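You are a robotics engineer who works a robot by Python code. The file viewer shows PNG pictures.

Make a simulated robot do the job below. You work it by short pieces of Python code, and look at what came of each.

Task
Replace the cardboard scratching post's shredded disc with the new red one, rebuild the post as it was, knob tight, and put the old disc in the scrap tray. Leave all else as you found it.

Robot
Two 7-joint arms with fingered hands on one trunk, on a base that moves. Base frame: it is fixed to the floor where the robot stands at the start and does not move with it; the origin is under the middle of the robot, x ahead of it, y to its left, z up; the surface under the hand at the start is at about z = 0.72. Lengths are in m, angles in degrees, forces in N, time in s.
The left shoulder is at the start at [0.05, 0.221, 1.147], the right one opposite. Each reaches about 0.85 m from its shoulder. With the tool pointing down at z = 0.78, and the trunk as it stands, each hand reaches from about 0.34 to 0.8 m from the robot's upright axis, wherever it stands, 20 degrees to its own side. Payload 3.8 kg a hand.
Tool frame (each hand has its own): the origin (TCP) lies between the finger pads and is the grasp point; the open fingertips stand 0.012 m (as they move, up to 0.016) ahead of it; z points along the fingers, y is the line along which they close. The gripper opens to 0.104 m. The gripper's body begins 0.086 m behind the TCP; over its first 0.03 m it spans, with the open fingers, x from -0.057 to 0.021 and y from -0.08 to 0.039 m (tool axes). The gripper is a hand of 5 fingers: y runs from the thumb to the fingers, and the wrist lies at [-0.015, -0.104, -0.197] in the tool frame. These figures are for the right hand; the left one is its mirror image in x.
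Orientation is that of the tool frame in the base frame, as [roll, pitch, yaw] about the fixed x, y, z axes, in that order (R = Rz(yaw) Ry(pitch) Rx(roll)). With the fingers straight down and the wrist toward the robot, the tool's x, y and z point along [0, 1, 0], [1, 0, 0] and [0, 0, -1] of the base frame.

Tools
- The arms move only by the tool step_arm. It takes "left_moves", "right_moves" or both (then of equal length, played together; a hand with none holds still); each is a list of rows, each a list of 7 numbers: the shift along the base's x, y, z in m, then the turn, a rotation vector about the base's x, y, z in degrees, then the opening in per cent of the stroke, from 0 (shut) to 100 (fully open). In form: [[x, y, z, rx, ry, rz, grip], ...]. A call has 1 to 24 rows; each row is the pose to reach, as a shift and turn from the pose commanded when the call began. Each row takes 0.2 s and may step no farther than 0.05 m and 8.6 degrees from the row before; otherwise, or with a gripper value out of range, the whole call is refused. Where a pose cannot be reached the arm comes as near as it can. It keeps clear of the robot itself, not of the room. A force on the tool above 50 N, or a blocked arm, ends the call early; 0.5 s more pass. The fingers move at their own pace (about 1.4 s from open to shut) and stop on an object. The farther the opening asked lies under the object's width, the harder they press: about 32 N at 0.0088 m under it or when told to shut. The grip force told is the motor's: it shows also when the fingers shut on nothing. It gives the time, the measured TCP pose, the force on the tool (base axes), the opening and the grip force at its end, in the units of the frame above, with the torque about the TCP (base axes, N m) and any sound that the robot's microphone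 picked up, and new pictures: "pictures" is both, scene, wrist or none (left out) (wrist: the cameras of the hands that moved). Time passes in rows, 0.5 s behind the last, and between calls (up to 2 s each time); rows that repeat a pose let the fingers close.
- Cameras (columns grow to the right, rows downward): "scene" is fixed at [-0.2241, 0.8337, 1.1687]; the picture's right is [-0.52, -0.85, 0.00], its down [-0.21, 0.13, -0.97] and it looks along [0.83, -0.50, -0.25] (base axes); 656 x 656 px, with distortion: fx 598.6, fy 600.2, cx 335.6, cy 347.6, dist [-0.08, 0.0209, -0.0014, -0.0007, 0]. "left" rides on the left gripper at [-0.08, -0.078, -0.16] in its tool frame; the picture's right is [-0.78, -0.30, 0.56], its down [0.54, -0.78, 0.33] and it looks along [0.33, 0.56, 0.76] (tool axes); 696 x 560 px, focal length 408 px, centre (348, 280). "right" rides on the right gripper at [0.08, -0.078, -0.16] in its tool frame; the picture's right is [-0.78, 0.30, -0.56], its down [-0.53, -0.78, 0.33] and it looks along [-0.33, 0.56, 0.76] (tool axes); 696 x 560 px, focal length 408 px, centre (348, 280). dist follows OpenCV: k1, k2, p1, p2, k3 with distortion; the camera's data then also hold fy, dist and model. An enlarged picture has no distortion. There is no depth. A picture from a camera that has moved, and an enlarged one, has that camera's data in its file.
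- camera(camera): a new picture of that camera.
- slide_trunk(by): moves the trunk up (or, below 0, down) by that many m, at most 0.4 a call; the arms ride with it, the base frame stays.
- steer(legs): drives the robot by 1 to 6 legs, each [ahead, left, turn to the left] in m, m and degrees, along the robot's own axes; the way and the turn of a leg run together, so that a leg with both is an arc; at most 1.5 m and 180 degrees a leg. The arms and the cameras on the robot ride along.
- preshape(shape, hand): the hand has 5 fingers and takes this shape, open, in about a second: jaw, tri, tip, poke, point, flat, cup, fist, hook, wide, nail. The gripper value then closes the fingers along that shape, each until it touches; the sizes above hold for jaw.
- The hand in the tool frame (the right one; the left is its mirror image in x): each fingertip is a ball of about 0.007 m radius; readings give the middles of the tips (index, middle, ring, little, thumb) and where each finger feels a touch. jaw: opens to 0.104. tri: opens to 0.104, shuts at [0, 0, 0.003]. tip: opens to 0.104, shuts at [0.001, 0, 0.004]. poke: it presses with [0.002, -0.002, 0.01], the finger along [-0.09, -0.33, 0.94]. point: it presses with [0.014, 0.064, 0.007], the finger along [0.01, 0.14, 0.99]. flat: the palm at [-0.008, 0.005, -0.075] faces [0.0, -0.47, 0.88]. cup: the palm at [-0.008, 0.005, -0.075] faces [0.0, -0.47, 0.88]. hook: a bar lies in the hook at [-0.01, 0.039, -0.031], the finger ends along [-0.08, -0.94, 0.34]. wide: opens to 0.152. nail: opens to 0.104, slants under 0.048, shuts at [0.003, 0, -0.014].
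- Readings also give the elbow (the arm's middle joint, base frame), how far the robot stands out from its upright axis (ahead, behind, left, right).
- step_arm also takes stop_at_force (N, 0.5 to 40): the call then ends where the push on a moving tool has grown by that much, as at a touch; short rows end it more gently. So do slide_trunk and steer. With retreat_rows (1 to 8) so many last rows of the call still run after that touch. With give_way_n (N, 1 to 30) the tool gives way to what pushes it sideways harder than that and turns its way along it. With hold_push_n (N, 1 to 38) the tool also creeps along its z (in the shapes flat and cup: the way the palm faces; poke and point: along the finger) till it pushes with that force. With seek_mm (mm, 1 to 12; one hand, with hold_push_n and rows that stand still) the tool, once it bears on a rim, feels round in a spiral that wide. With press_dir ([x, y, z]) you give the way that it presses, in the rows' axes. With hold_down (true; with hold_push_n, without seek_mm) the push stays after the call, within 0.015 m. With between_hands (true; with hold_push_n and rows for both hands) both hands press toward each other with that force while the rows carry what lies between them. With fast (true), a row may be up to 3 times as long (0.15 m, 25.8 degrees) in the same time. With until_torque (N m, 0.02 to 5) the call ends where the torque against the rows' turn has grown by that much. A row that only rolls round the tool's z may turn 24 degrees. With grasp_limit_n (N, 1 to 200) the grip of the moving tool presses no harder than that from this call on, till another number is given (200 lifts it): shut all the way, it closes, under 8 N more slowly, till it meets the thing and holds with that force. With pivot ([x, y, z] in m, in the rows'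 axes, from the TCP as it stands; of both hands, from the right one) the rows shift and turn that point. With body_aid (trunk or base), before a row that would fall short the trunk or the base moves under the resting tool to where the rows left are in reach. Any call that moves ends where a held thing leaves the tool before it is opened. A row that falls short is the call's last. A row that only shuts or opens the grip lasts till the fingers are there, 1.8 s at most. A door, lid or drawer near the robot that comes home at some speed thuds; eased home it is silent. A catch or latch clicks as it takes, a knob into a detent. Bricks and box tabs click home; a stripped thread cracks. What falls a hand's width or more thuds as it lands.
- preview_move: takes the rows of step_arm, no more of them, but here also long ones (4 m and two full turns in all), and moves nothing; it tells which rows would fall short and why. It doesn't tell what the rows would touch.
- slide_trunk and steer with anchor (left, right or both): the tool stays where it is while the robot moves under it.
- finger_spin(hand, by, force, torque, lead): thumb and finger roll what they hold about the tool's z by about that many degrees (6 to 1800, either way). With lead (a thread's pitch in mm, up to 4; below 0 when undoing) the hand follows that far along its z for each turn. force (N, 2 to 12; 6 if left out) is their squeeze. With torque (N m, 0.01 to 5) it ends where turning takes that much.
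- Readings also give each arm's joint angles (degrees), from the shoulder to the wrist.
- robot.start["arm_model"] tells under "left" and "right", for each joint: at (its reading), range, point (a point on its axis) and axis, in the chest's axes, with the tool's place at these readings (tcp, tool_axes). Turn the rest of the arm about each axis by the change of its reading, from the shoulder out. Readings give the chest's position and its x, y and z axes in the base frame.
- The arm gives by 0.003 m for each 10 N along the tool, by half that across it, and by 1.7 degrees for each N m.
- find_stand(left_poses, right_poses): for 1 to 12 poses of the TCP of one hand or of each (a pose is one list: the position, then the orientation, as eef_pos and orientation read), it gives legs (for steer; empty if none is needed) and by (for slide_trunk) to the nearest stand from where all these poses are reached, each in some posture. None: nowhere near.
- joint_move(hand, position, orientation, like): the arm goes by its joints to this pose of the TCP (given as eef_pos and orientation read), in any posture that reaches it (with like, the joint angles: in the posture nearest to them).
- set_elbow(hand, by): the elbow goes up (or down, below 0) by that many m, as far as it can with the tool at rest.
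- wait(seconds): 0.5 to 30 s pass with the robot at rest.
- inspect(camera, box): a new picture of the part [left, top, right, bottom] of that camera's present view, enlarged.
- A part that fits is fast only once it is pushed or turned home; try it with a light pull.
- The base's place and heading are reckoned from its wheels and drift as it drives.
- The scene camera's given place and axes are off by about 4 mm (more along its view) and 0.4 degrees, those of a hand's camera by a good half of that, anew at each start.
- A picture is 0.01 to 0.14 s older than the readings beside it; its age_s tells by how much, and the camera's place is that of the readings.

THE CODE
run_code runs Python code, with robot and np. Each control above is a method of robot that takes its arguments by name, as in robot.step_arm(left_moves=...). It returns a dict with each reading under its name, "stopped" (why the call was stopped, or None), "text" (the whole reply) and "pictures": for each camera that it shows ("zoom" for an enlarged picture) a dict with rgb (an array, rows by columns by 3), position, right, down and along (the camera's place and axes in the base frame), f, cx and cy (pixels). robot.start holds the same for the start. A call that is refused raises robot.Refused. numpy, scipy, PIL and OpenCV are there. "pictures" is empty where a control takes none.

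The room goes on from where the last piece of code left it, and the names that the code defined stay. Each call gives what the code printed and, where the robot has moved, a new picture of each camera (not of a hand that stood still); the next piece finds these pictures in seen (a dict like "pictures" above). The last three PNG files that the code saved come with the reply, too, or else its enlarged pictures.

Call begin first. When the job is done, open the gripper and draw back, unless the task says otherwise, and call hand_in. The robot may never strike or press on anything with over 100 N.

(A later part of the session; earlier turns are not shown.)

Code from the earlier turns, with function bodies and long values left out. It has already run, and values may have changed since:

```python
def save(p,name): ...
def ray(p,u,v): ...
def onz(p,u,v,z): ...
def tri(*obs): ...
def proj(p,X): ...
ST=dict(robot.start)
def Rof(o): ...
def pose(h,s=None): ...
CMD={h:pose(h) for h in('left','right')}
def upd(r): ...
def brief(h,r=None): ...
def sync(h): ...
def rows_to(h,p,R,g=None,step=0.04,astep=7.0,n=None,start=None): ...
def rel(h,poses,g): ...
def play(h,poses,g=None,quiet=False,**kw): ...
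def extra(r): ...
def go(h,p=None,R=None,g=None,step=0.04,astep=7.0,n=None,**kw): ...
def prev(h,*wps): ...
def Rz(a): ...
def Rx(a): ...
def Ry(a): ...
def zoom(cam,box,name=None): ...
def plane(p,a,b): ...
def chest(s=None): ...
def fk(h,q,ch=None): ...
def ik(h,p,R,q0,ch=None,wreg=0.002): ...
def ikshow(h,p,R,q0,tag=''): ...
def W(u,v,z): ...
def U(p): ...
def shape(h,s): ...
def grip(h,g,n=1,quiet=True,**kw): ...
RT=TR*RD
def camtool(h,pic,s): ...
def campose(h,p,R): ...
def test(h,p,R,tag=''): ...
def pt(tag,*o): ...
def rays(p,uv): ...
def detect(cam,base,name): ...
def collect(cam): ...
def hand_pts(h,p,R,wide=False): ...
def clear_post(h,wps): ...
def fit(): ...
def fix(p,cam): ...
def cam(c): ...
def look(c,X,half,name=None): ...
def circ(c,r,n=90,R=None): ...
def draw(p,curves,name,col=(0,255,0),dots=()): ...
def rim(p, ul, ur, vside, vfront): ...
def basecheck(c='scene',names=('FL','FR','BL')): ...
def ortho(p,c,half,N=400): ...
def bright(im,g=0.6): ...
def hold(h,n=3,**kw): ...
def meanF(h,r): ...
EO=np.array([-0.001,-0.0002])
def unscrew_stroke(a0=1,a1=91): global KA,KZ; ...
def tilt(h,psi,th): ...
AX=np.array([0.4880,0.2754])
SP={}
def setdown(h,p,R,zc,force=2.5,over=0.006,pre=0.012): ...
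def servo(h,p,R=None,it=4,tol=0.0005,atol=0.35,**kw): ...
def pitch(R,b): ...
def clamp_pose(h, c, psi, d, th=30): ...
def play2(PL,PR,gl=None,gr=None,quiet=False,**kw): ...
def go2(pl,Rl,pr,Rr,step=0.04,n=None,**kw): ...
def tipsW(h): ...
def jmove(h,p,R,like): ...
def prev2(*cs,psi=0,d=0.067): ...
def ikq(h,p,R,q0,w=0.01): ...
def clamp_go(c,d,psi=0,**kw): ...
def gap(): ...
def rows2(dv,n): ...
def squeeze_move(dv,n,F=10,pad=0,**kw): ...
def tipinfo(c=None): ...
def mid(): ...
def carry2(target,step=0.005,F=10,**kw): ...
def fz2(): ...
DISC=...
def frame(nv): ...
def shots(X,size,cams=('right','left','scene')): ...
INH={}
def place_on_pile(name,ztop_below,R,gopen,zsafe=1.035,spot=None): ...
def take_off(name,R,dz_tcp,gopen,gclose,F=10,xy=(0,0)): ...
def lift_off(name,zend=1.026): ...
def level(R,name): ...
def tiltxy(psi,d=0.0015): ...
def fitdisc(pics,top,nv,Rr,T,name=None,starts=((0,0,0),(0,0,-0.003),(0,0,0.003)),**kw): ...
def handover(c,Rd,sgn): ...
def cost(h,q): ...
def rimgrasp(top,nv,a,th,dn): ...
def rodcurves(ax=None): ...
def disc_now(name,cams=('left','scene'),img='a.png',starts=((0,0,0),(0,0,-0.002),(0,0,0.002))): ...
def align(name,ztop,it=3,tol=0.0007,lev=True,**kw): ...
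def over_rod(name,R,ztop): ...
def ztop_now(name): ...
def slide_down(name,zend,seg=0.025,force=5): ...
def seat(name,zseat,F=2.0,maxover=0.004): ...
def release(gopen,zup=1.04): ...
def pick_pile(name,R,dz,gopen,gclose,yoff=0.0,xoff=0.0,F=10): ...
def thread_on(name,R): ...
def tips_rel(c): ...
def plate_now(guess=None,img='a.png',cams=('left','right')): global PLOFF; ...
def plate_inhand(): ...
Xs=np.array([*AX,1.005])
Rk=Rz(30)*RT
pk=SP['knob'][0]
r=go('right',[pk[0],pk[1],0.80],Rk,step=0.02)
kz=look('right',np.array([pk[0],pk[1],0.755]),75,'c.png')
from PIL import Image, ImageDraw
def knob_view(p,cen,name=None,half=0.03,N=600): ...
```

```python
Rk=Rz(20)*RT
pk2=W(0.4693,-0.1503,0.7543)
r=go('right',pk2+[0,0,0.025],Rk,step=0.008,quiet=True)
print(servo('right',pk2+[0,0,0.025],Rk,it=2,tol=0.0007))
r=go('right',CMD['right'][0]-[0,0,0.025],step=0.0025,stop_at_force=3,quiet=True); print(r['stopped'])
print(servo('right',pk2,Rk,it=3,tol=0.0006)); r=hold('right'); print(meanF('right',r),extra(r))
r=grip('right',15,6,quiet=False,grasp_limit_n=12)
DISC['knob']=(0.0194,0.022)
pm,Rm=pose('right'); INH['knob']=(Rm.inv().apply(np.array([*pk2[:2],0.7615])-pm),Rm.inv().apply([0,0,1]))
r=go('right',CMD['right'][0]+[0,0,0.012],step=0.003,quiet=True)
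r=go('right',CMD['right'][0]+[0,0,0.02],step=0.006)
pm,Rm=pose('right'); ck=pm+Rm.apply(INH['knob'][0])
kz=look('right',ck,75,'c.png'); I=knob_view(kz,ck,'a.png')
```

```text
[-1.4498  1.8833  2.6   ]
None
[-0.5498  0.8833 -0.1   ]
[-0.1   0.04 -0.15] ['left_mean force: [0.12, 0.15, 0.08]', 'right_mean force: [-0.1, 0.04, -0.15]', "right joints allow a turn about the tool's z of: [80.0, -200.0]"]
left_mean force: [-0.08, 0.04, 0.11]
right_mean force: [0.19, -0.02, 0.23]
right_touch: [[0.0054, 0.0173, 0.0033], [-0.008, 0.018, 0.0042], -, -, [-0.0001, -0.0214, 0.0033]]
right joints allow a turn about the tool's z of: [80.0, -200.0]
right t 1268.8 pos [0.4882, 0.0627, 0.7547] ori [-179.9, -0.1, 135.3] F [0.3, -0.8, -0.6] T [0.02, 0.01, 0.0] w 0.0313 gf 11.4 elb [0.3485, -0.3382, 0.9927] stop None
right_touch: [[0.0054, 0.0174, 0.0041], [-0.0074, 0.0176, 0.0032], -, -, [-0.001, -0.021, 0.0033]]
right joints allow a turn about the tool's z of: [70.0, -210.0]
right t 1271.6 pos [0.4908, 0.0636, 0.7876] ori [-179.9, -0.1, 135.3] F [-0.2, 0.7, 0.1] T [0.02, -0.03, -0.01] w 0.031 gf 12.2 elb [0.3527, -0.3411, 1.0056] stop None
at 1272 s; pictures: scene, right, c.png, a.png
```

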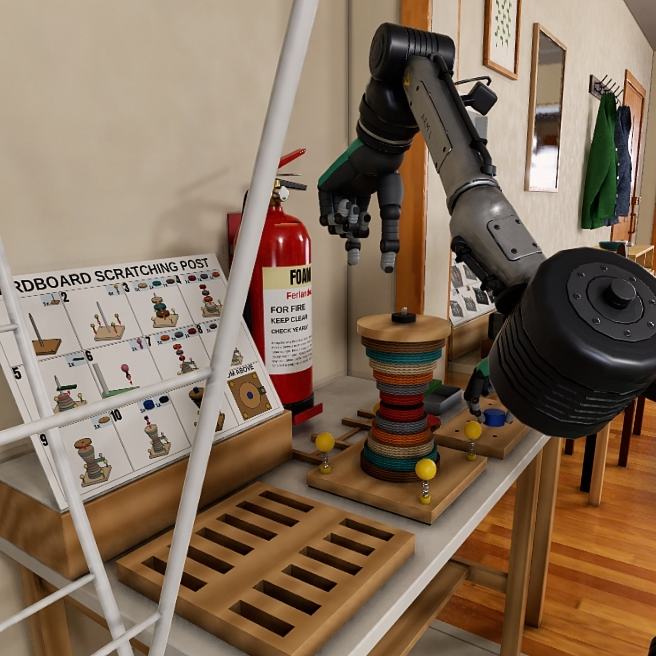

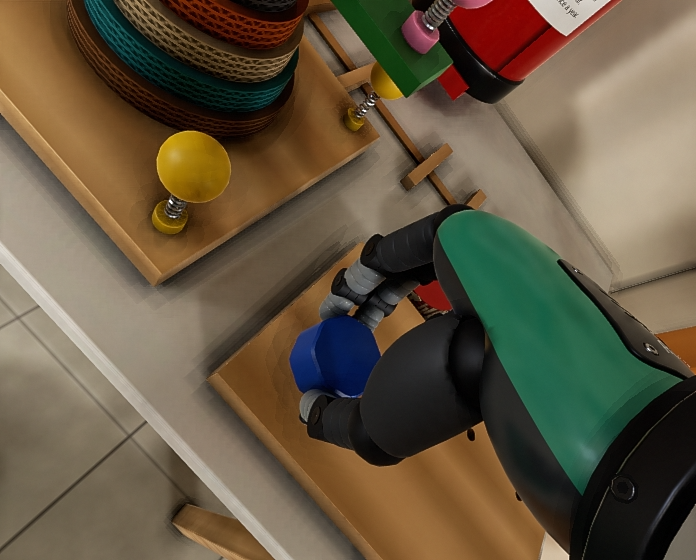

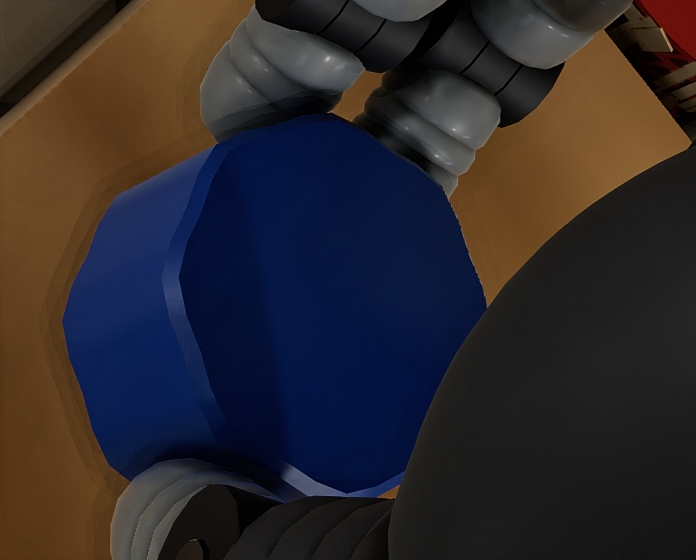

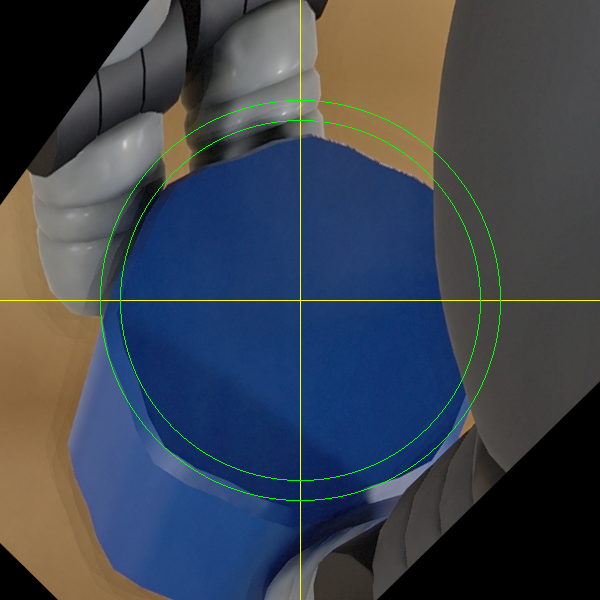

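```python
INH['knob']=(np.array([-0.0007,-0.002,-0.0068]),np.array([0,0,-1.]))
r=go('right',[*CMD['right'][0][:2],1.06],step=0.02,quiet=True); print(extra(r),r['right_grip_width'])
R91=Rz(91)*RT
tgt=np.array([*AX,1.034])-R91.apply(INH['knob'][0])
r=go('right',[tgt[0],tgt[1],1.06],Rk,step=0.015,quiet=True); print(extra(r),r['right_grip_width'])
r=go('right',[tgt[0],tgt[1],1.06],R91,astep=6,quiet=True); print(extra(r),r['right_grip_width'],ST['right_joint angles'],U(ST['right_elbow']))
r=go('right',tgt,R91,step=0.005,quiet=True)
pm,Rm=pose('right'); ck=pm+Rm.apply(INH['knob'][0]); print(ck)
b=look('scene',np.array([*AX,1.012]),30,'b.png'); cc=look('left',np.array([*AX,1.012]),58,'c.png')
```

```text
['right_touch: [[0.0061, 0.017, 0.0044], [-0.007, 0.0181, 0.0038], -, -, [-0.001, -0.021, 0.0035]]', "right joints allow a turn about the tool's z of: [160.0, -190.0]"] 0.0311
['right_touch: [[0.0055, 0.018, 0.0042], [-0.0072, 0.0176, 0.0047], -, -, [0.0001, -0.0209, 0.0032]]', "right joints allow a turn about the tool's z of: [100.0, -100.0]"] 0.031
['right_touch: [[0.0053, 0.0171, 0.0042], [-0.0086, 0.0182, 0.0044], -, -, [-0.0027, -0.0205, 0.0031]]', "right joints allow a turn about the tool's z of: [170.0, -30.0]"] 0.0316 [91.4, 8.6, -50.0, 63.0, 88.8, -92.3, -39.9] [ 0.3496 -0.2417  1.111 ]
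[0.4873 0.2741 1.0344]
at 1283 s; pictures: scene, right, b.png, c.png
```

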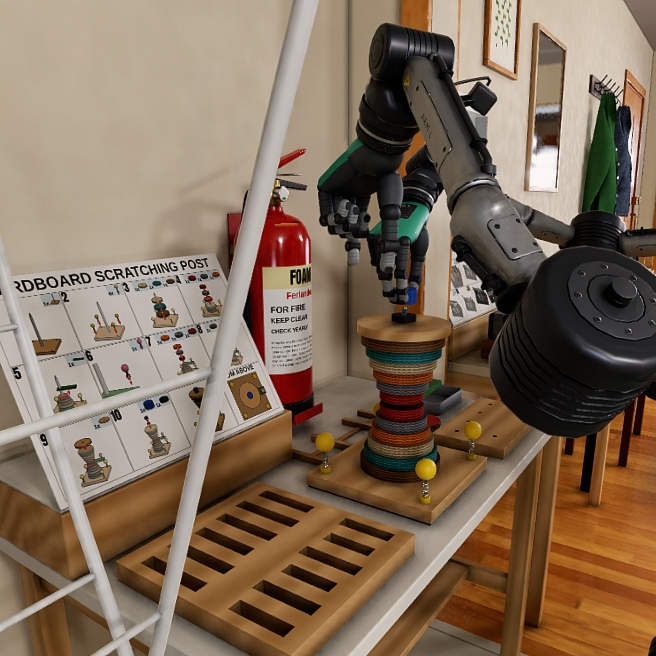

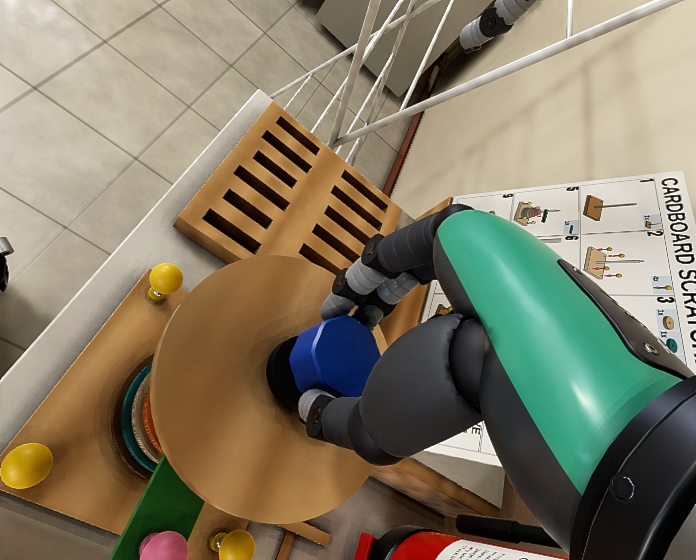

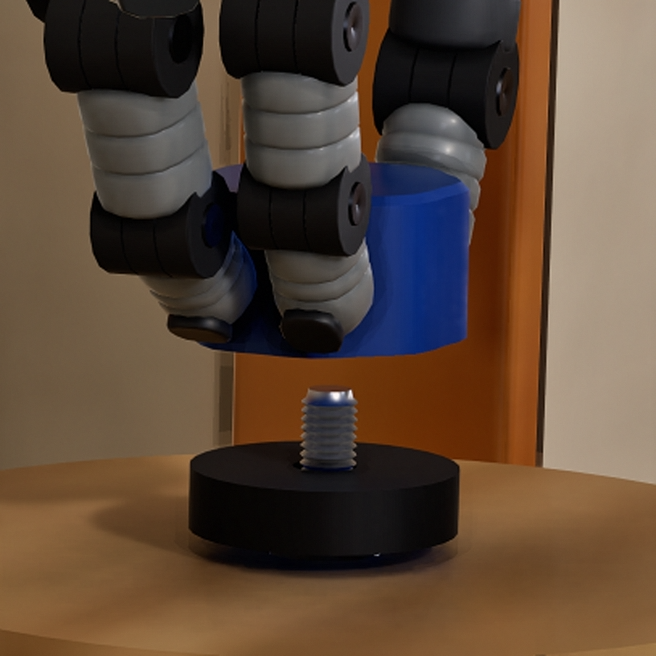

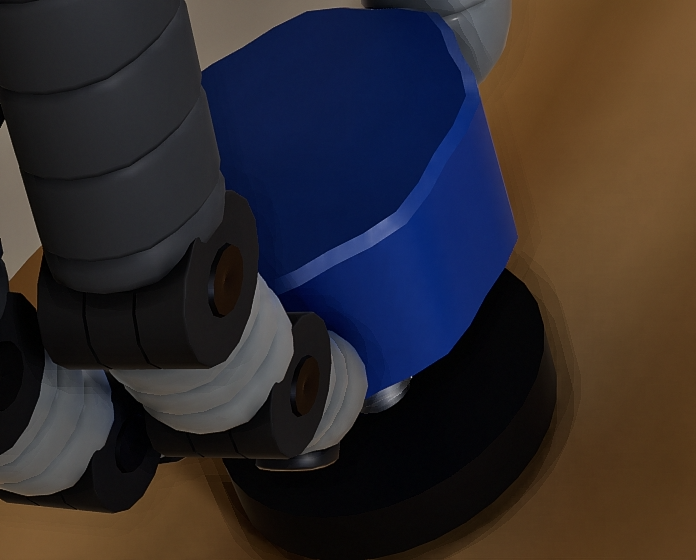

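```python
tgt=np.array([*AX,1.032])-Rk.apply(INH['knob'][0])
r=go('right',tgt,Rk,astep=6,quiet=True); print(extra(r),r['right_grip_width'])
def knob_now(cams=('left','scene'),img='a.png',fixn=False):
    pm,Rm=pose('right'); top=pm+Rm.apply(INH['knob'][0]); nv=Rm.apply(INH['knob'][1])
    c,nn=fitdisc(shots(top-[0,0,0.011],0.024,cams=cams),top,nv,0.0191,0.0215,name=img,rh=0,fixn=fixn,starts=((0,0,0),(0,0,-0.001),(0,0,0.001)))
    return c,nn
c,nn=knob_now()
b=look('scene',np.array([*AX,1.012]),30,'b.png'); cc=look('left',np.array([*AX,1.012]),58,'c.png')
```

```text
['right_touch: [[0.007, 0.0174, 0.0039], [-0.008, 0.0181, 0.0042], -, -, [-0.0009, -0.0205, 0.0027]]', "right joints allow a turn about the tool's z of: [100.0, -100.0]"] 0.0315
disc top uvz [0.5602 0.0433 1.0335] rel axis mm [ 1.6 -0. ] tilt(u,v) deg [-0.5 -0.1] inl 196/225
at 1286 s; pictures: scene, right, a.png, b.png, c.png
```

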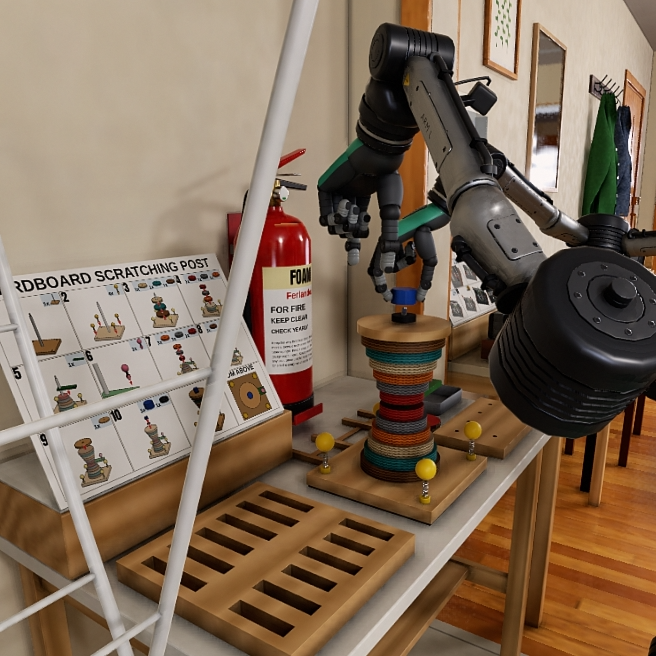

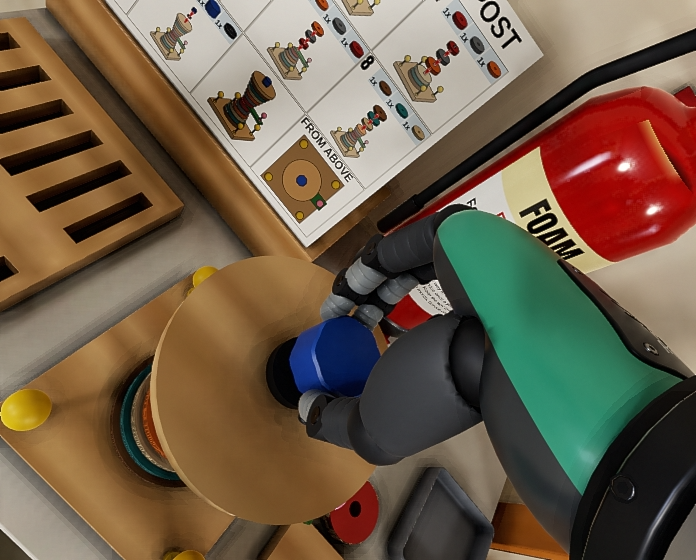

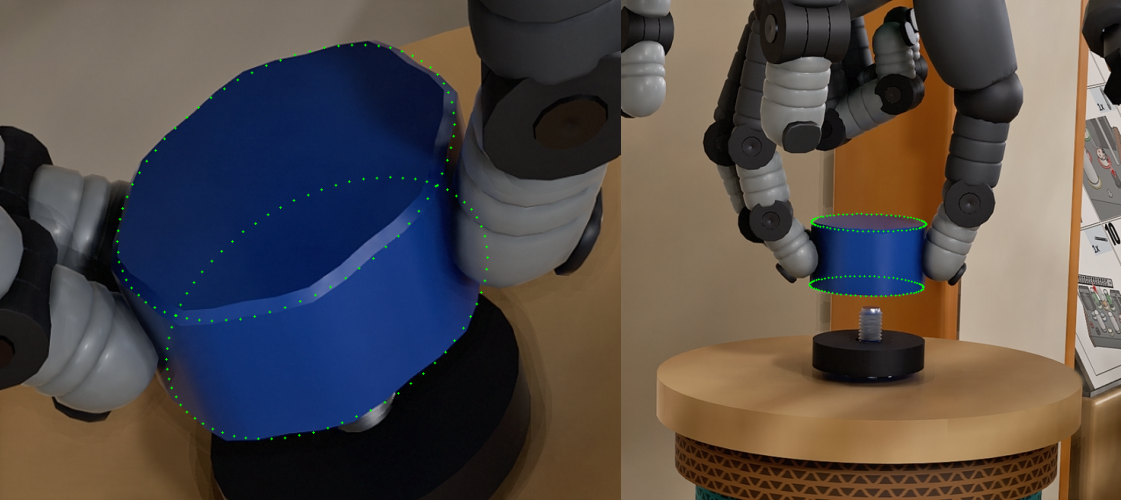

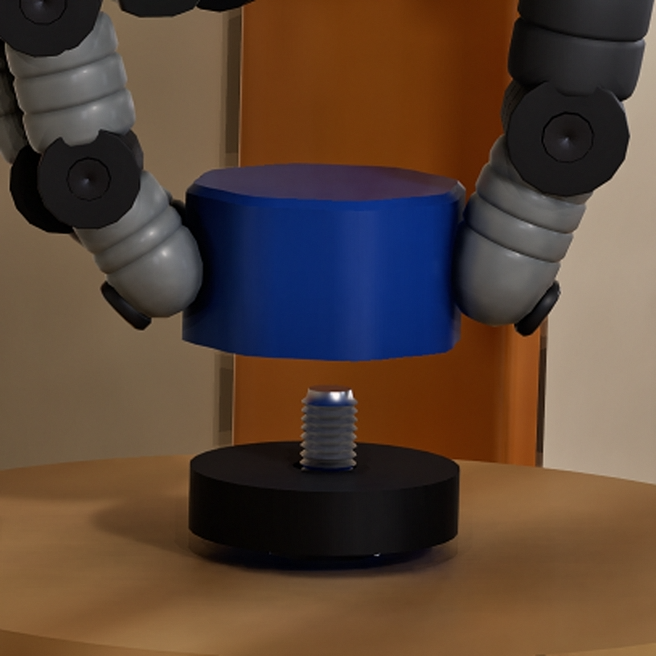

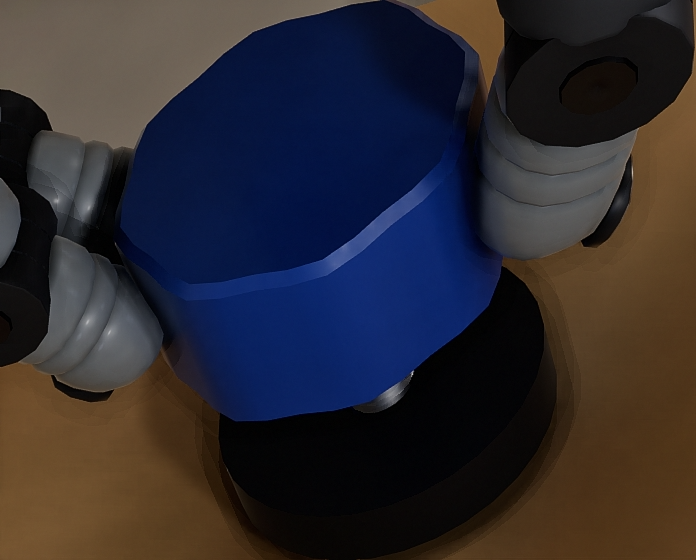

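```python
pm,Rm=pose('right'); INH['knob']=(Rm.inv().apply(c-pm),Rm.inv().apply(nn)); print(INH['knob'])
for i in range(5):
    e=AX-(c-nn*0.018)[:2]; dz=1.0288-c[2]
    if np.linalg.norm(e)<0.0004 and abs(dz)<0.0012: break
    go('right',CMD['right'][0]+np.array([*(e*0.85),dz if abs(dz)>0.001 else 0]),n=2,quiet=True)
    c,nn=knob_now(); pm,Rm=pose('right'); print(Rm.inv().apply(c-pm))
b=look('scene',np.array([*AX,1.012]),30,'b.png')
```

```text
(array([-0.0022, -0.0004, -0.0064]), array([-0.0029, -0.0068, -1.    ]))
disc top uvz [0.558  0.0433 1.0274] rel axis mm [-0.6 -0.1] tilt(u,v) deg [-1.  -0.2] inl 196/225
[-0.0011 -0.0011 -0.0057]
disc top uvz [0.5592 0.0425 1.0284] rel axis mm [ 0.6 -0.8] tilt(u,v) deg [-0.9 -0.2] inl 196/221
[-0.0014 -0.0003 -0.0057]
disc top uvz [0.5583 0.0427 1.0288] rel axis mm [-0.4 -0.7] tilt(u,v) deg [-0.8 -0.1] inl 197/226
[-0.0018 -0.0012 -0.0063]
disc top uvz [0.5587 0.0443 1.0284] rel axis mm [0.  0.9] tilt(u,v) deg [-0.8 -0.1] inl 194/224
[-0.002  -0.0001 -0.006 ]
disc top uvz [0.559 0.043 1.029] rel axis mm [ 0.3 -0.3] tilt(u,v) deg [-0.8 -0.1] inl 198/223
[-0.0007  0.0006 -0.0071]
at 1289 s; pictures: scene, right, a.png, b.png
```

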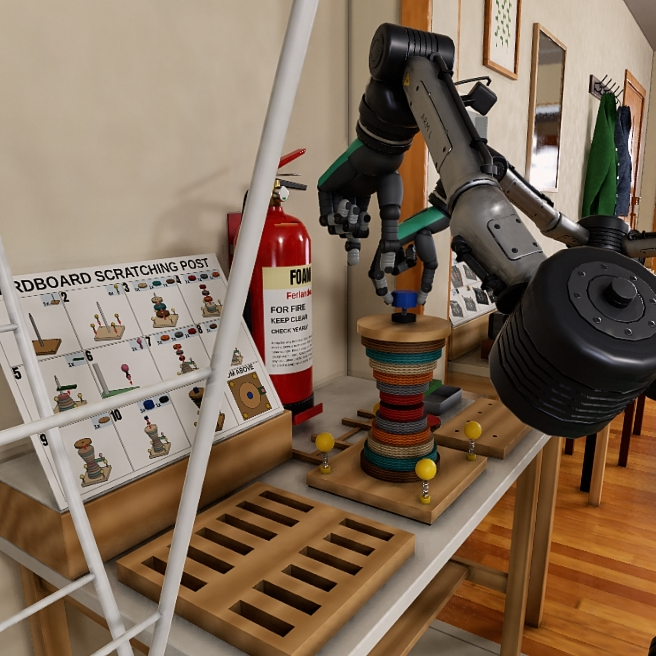

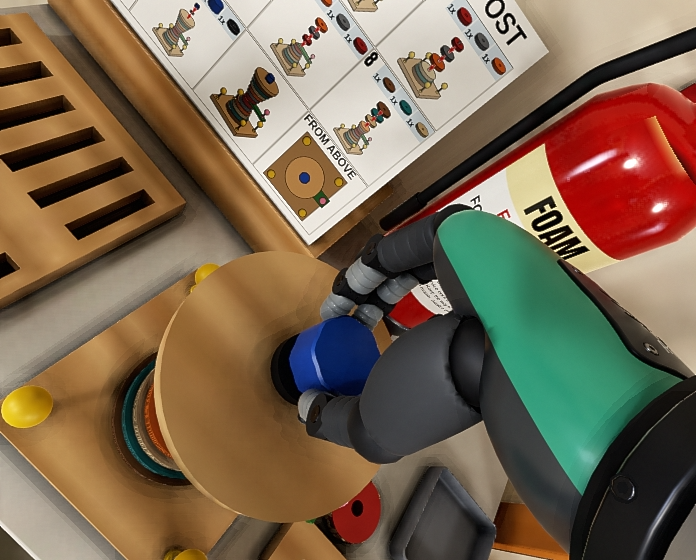

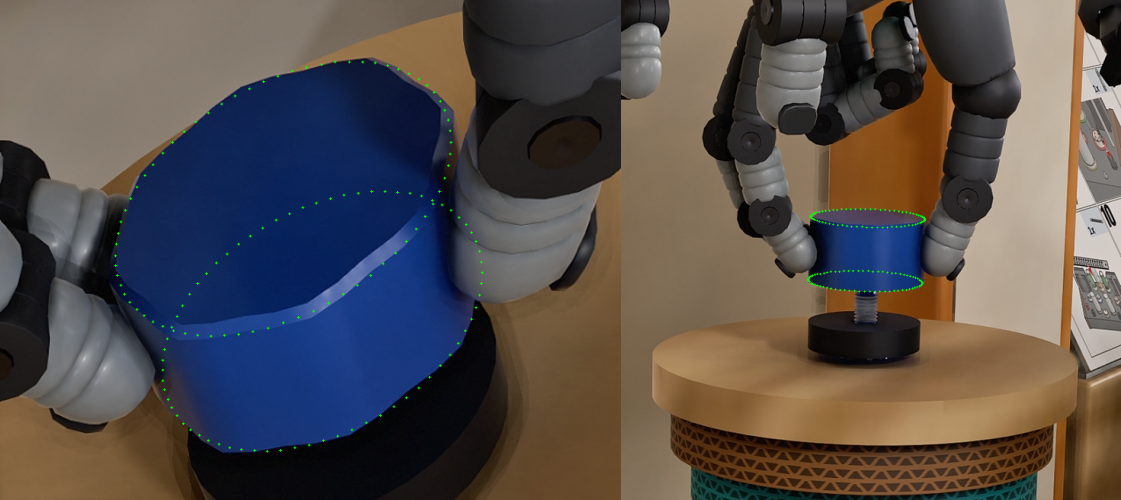

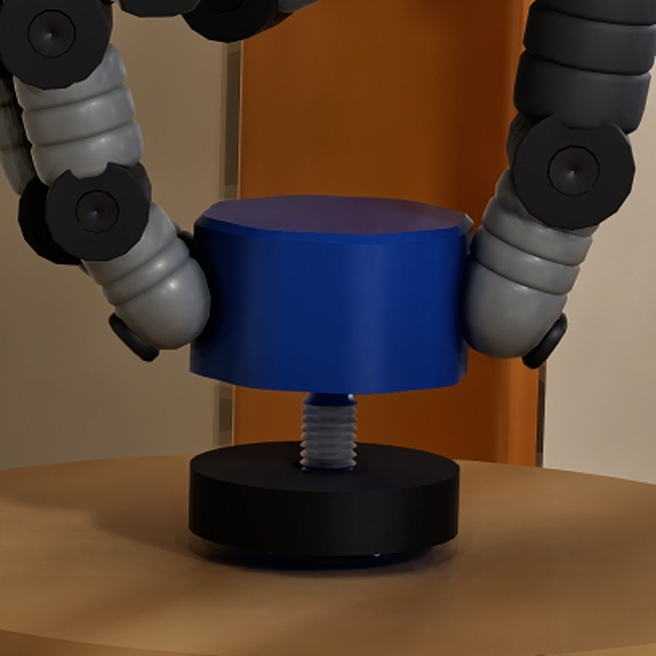

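```python
INH['knob']=(np.array([-0.0015,-0.0004,-0.0062]),np.array([0,0,-1.]))
for i in range(5):
    r=go('right',CMD['right'][0]-[0,0,0.003],step=0.001,stop_at_force=4,quiet=True); s=r['stopped']
    r=hold('right'); f=meanF('right',r); print(pose('right')[0],f,bool(s))
    if f[2]>1.5: break
c,nn=knob_now()
b=look('scene',np.array([*AX,1.012]),30,'b.png')
```

```text
[0.4874 0.2757 1.0198] [-0.05  0.15 -0.08] False
[0.4888 0.2768 1.0155] [-0.08 -0.04 -0.37] False
[0.4882 0.2763 1.0146] [-0.29 -0.65 -0.82] False
NOTE err 0.0039 0.4 stopped in row 3 (right hand): the force on the tool changed by as much as was asked; the commanded pose now lies on the row's line, as far along as the tool got
right_touch: [[0.0051, 0.0171, 0.0038], [-0.0079, 0.0184, 0.0034], -, -, [-0.0006, -0.0223, 0.003]]
right joints allow a turn about the tool's z of: [100.0, -110.0]
stopped in row 3 (right hand): the force on the tool changed by as much as was asked; the commanded pose now lies on the row's line, as far along as the tool got
[0.4879 0.2768 1.0136] [-0.24  0.53  0.86] True
NOTE err 0.0027 0.3 stopped in row 3 (right hand): the force on the tool changed by as much as was asked; the commanded pose now lies on the row's line, as far along as the tool got
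right_touch: [[0.0058, 0.017, 0.0035], [-0.0079, 0.0175, 0.0035], -, -, [-0.0008, -0.0212, 0.0031]]
right joints allow a turn about the tool's z of: [100.0, -110.0]
stopped in row 3 (right hand): the force on the tool changed by as much as was asked; the commanded pose now lies on the row's line, as far along as the tool got
[0.4878 0.2768 1.0134] [1.05 1.3  1.55] True
disc top uvz [0.5588 0.0433 1.02  ] rel axis mm [ 0.1 -0.1] tilt(u,v) deg [-0.4  0.6] inl 198/223
at 1298 s; pictures: scene, right, a.png, b.png
```

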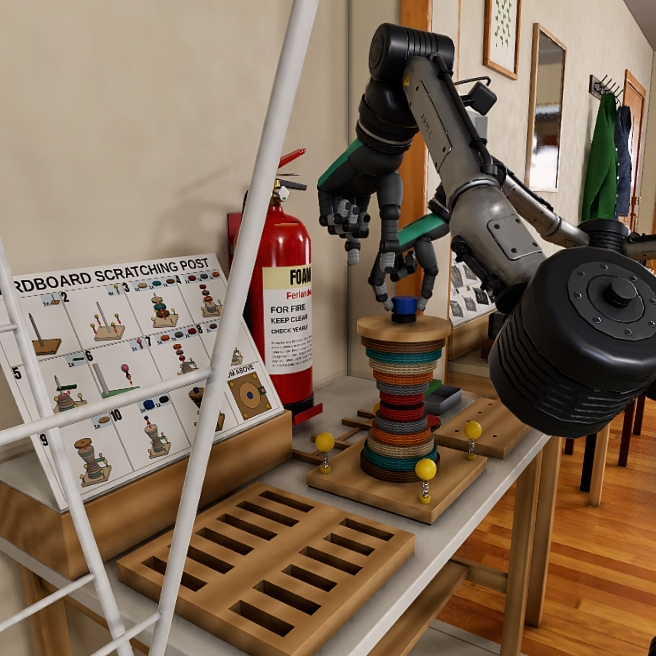

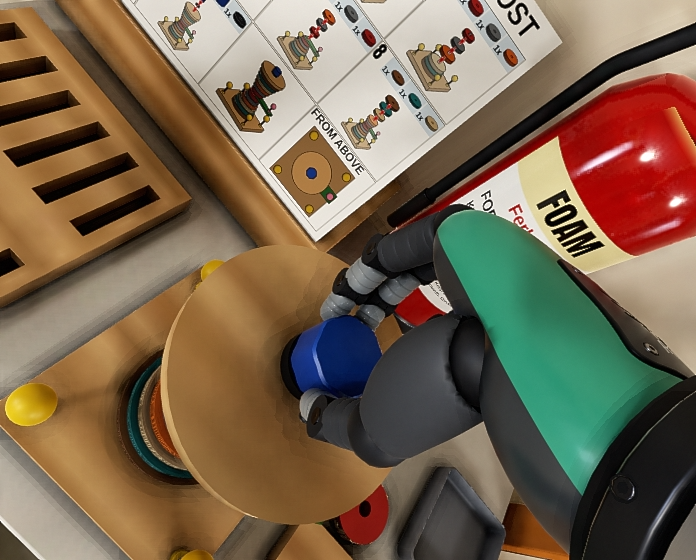

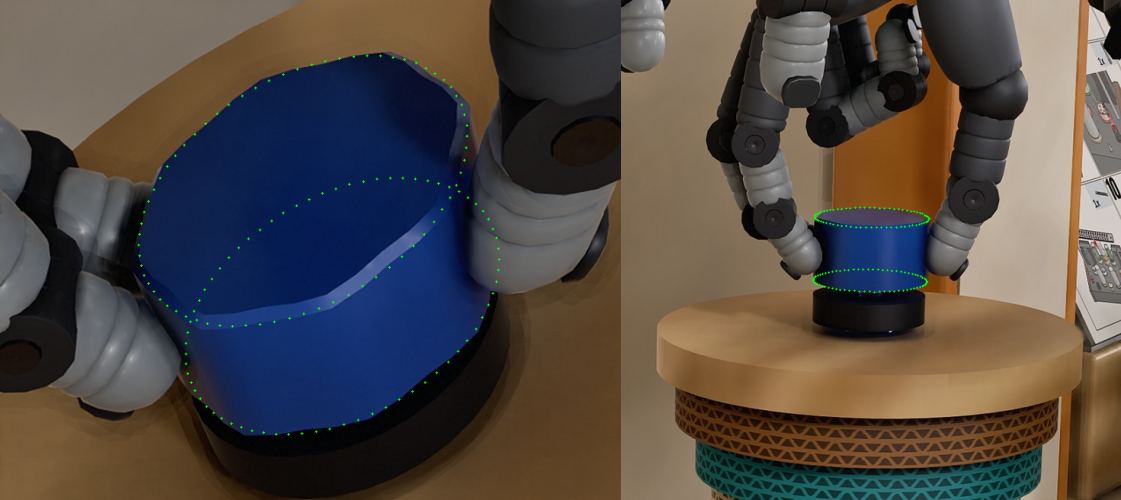

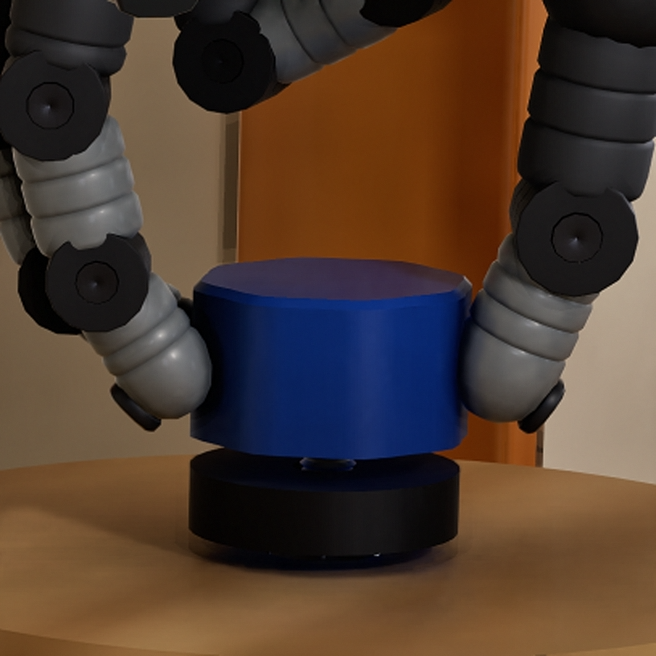

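```python
OFFK=np.array([-0.0015,-0.0004,0.])
def psi_now(): 
    R=CMD['right'][1]*RT.inv(); return R.as_euler('xyz',degrees=True)[2]
def turn_to(psi,dz=0.0,astep=6.0,g=None,quiet=True,**kw):
    p0,R0=CMD['right']; a0=psi_now(); n=max(1,int(np.ceil(abs(psi-a0)/astep)))
    P=[]
    for k in range(1,n+1):
        a=a0+(psi-a0)*k/n; R=Rz(a)*RT
        eo=np.array([EO[0],EO[1],0])*(a-a0)/91
        P.append((p0+(R0.apply(OFFK)-R.apply(OFFK))*[1,1,0]+eo+[0,0,dz*k/n],R))
    return play('right',P,g,quiet=quiet,**kw)
def rep(tag=''):
    r=hold('right'); print(tag,'psi %.1f'%psi_now(),'pos',pose('right')[0],'F',meanF('right',r),'T',r['right_torque'],'w',r['right_grip_width'],[l for l in extra(r) if 'sound' in l or 'heard' in l]); return r
print(psi_now())
r=turn_to(55,hold_push_n=2.5); print(r['right_torque']); rep('back55')
r=turn_to(91,hold_push_n=2.5); print(r['right_torque']); rep('back91')
b=look('scene',np.array([*AX,1.012]),30,'b.png')
```

```text
20.300731694031036
NOTE err 0.0012 0.9 None
right_touch: [[0.0066, 0.0154, 0.0042], [-0.0081, 0.0179, 0.0032], -, -, [0.0022, -0.0196, 0.0028]]
right joints allow a turn about the tool's z of: [140.0, -70.0]
[0.03, -0.02, -0.34]
back55 psi 54.4 pos [0.4858 0.2766 1.0129] F [-0.4   0.57  0.97] T [-0.03, -0.04, -0.32] w 0.0311 []
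NOTE err 0.0055 0.4 None
right_touch: [[0.0048, 0.0122, 0.0032], [-0.0079, 0.0181, 0.0048], -, -, [0.0041, -0.0171, 0.0028]]
right joints allow a turn about the tool's z of: [180.0, -40.0]
[-0.03, 0.0, -0.25]
back91 psi 91.3 pos [0.4807 0.2729 1.0121] F [-10.31  -5.24   1.63] T [-0.02, 0.03, -0.19] w 0.0281 []
at 1303 s; pictures: scene, right, b.png
```

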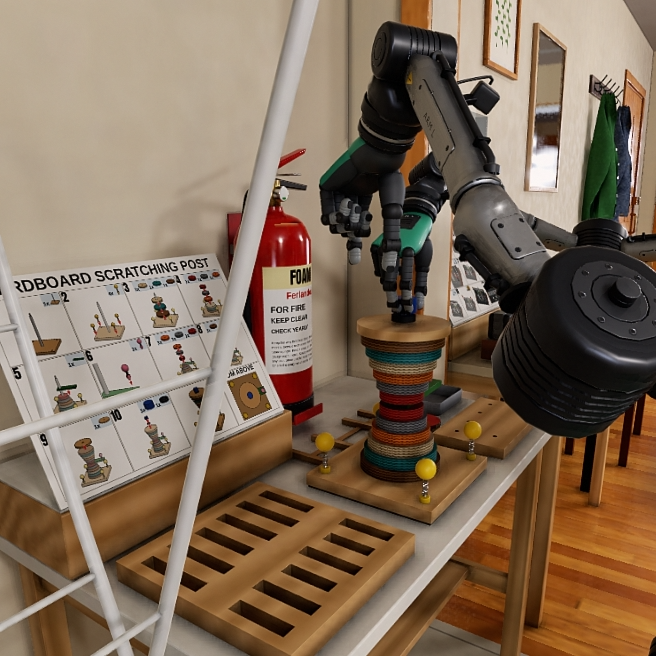

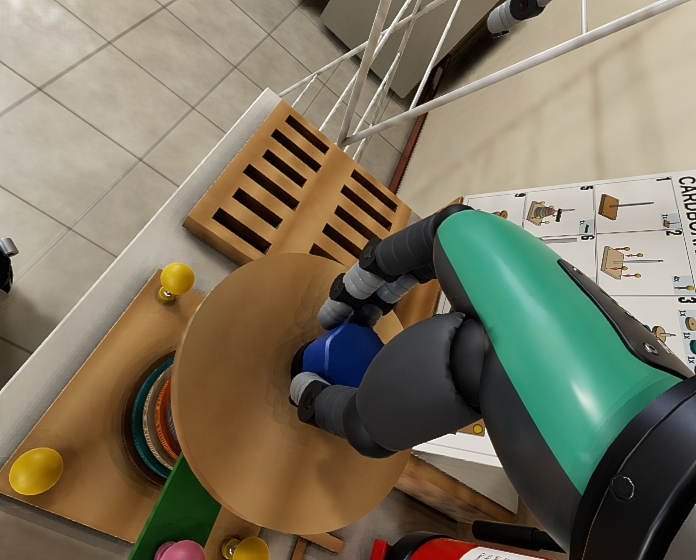

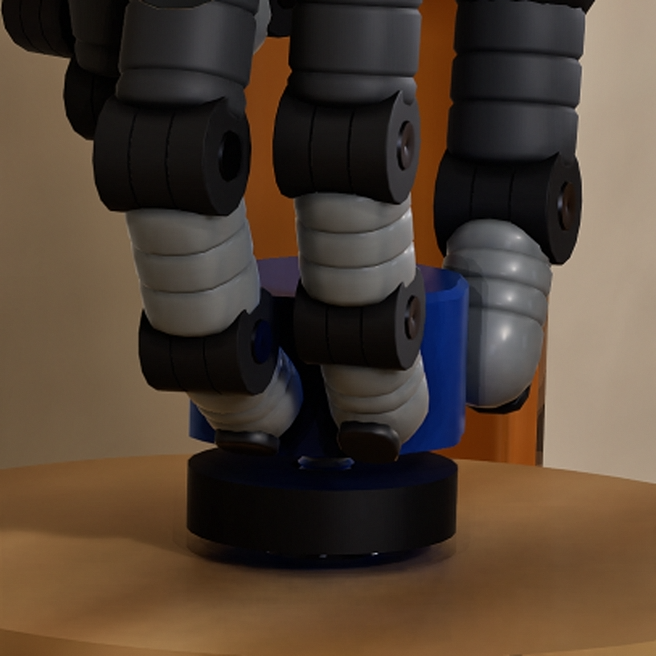

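```python
r=grip('right',55,4,quiet=False)
pc=np.array([*(AX-(R91.apply(OFFK))[:2]),1.0125])
r=go('right',pc,R91,step=0.002,quiet=True); print(servo('right',pc,R91,it=2,tol=0.0008)); rep()
r=go('right',pc+[0,0,0.035],R91,step=0.006,quiet=True)
r=go('right',pc+[0,0,0.035],Rk,quiet=True)
c,nn=fitdisc(shots(np.array([*AX,1.009]),0.024,cams=('left','scene')),np.array([*AX,1.020]),[0,0,1],0.0191,0.0215,name='a.png',rh=0)
b=look('scene',np.array([*AX,1.012]),30,'b.png')
kz=look('right',np.array([*AX,1.02]),75); I=knob_view(kz,np.array([*AX,1.020]),'c.png')
```

```text
left_mean force: [-0.23, 0.06, 0.17]
right_mean force: [-2.32, -1.26, 0.43]
right joints allow a turn about the tool's z of: [180.0, -40.0]
right t 1305.5 pos [0.4817, 0.2747, 1.0108] ori [179.9, -0.2, -153.5] F [-0.4, 0.2, 0.4] T [-0.02, 0.01, -0.01] w 0.0566 gf 0.0 elb [0.4157, -0.0886, 1.0767] stop None
[ 0.5235 -1.502   0.    ]
 psi 90.6 pos [0.4872 0.2735 1.0124] F [-0.08 -0.32 -0.14] T [0.0, -0.02, -0.01] w 0.0566 []
disc top uvz [0.5596 0.0429 1.0199] rel axis mm [ 0.9 -0.5] tilt(u,v) deg [-0.4  0.6] inl 183/221
at 1312 s; pictures: scene, right, a.png, b.png, c.png
```

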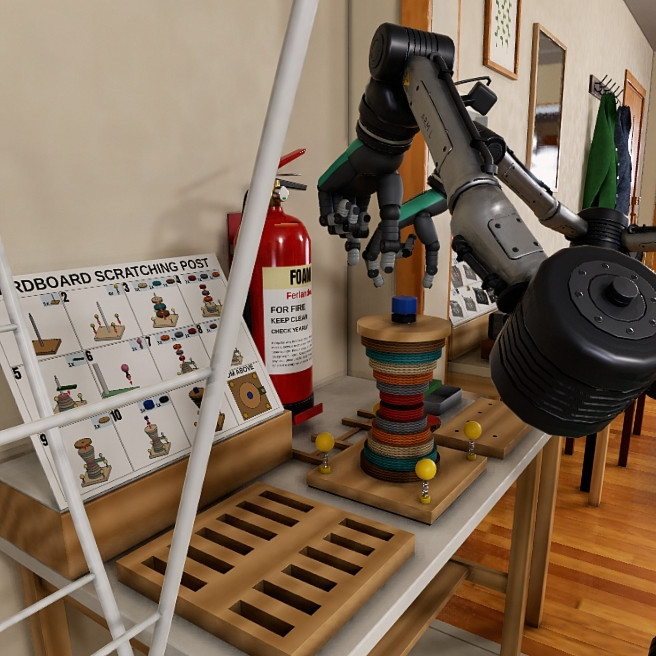

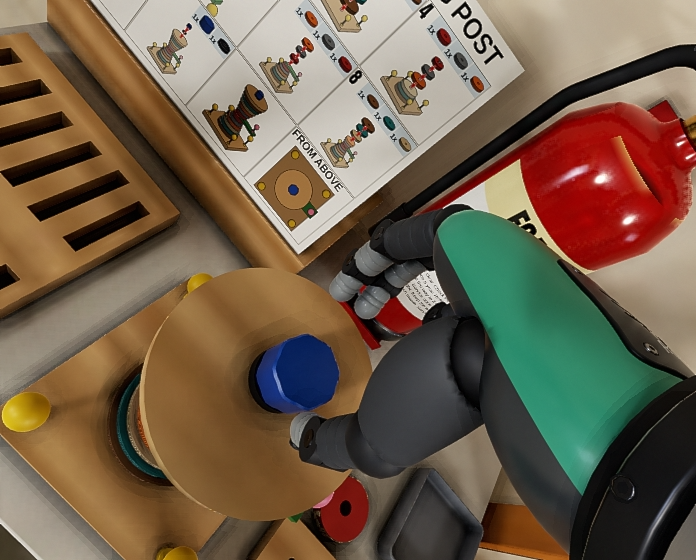

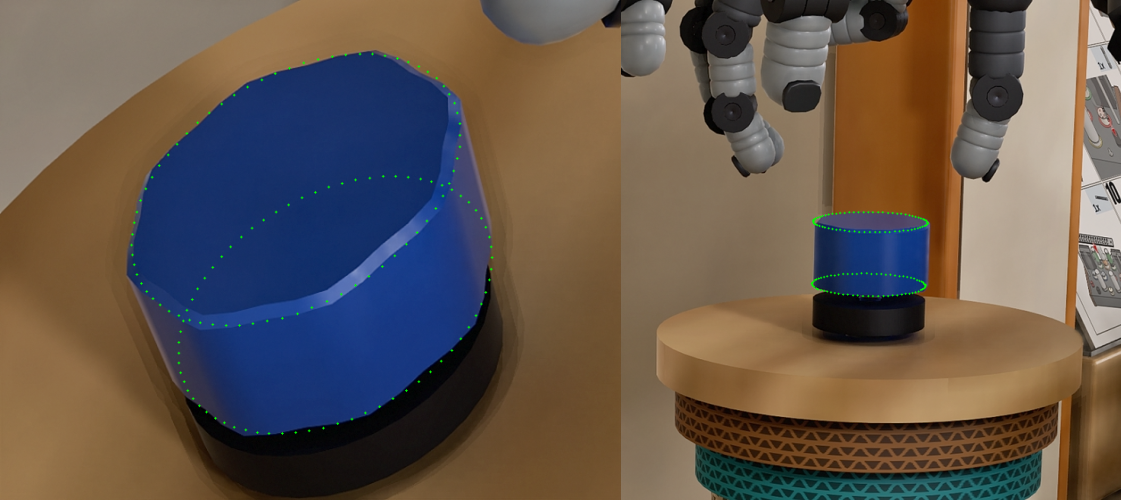

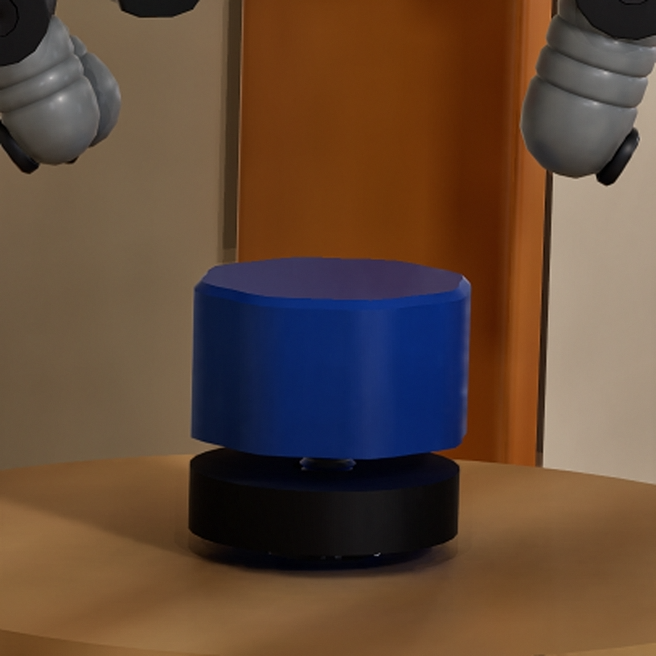

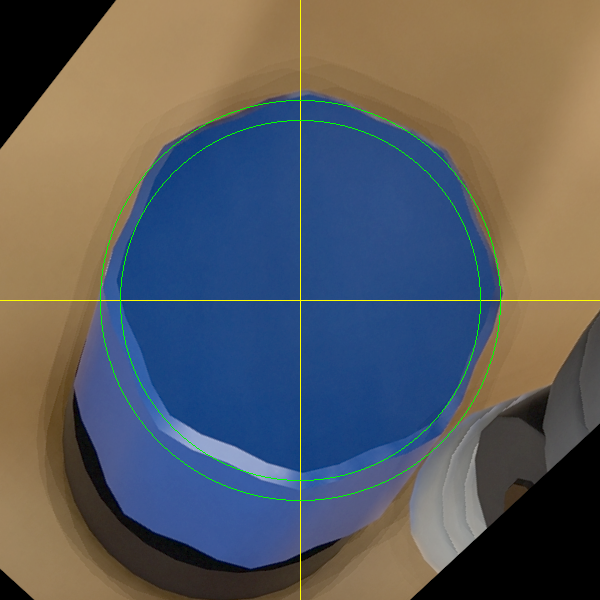

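```python
basecheck()
OFFK=np.array([-0.001,-0.0008,0.])
def kpose(psi,z):
    R=Rz(psi)*RT; return np.array([*(AX-R.apply(OFFK)[:2]),z]),R
p,R=kpose(66,1.013)
go('right',p+[0,0,0.035],R,quiet=True); go('right',p+[0,0,0.012],R,step=0.006,quiet=True)
r=go('right',p,R,step=0.003,quiet=True); print(servo('right',p,R,it=2,tol=0.001))
r=grip('right',15,5,grasp_limit_n=12); rep('gripped'); print(extra(r))
def turn_abs(psi,z,astep=6.0,**kw):
    p0,R0=CMD['right']; a0=psi_now(); n=max(1,int(np.ceil(abs(psi-a0)/astep)))
    d0=p0-kpose(a0,p0[2])[0]
    P=[]
    for k in range(1,n+1):
        a=a0+(psi-a0)*k/n; p,R=kpose(a,p0[2]+(z-p0[2])*k/n); P.append((p+d0*(1-k/n),R))
    return play('right',P,None,quiet=True,**kw)
r=turn_abs(36,1.0125,until_torque=0.2); print(r['right_torque'],r['stopped']); rep()
if not r['stopped']:
    r=turn_abs(1,1.0122,until_torque=0.2); print(r['right_torque'],r['stopped']); rep()
kz=look('right',np.array([*AX,1.02]),75); I=knob_view(kz,np.array([*AX,1.020]),'c.png')
b=look('scene',np.array([*AX,1.012]),30,'b.png')
```

```text
base shift mm (u,v): {'FL': [0.8, -0.0], 'FR': [-0.0, 0.0], 'BL': [0.0, -0.1]}
NOTE err 0.0061 0.2 None
right joints allow a turn about the tool's z of: [150.0, -60.0]
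[-0.9862 -1.0824  0.3   ]
gripped psi 65.8 pos [0.486  0.2753 1.0132] F [-0.62 -3.25  0.05] T [-0.08, 0.02, 0.02] w 0.0334 []
['left_mean force: [-0.07, -0.07, -0.04]', 'right_mean force: [-0.11, -0.98, 0.19]', 'right_touch: [[0.0062, 0.0172, 0.0028], [-0.0077, 0.0179, 0.0047], -, -, [-0.0006, -0.0209, 0.0027]]', "right joints allow a turn about the tool's z of: [150.0, -60.0]"]
[0.02, -0.02, 0.01] None
 psi 36.0 pos [0.4878 0.2765 1.0128] F [-1.12 -0.11  0.25] T [-0.02, 0.02, 0.01] w 0.0332 []
[0.02, -0.01, 0.04] None
 psi 1.0 pos [0.4872 0.277  1.013 ] F [ 0.27  0.29 -0.1 ] T [-0.01, 0.02, 0.02] w 0.0329 []
at 1326 s; pictures: scene, right, c.png, b.png
```

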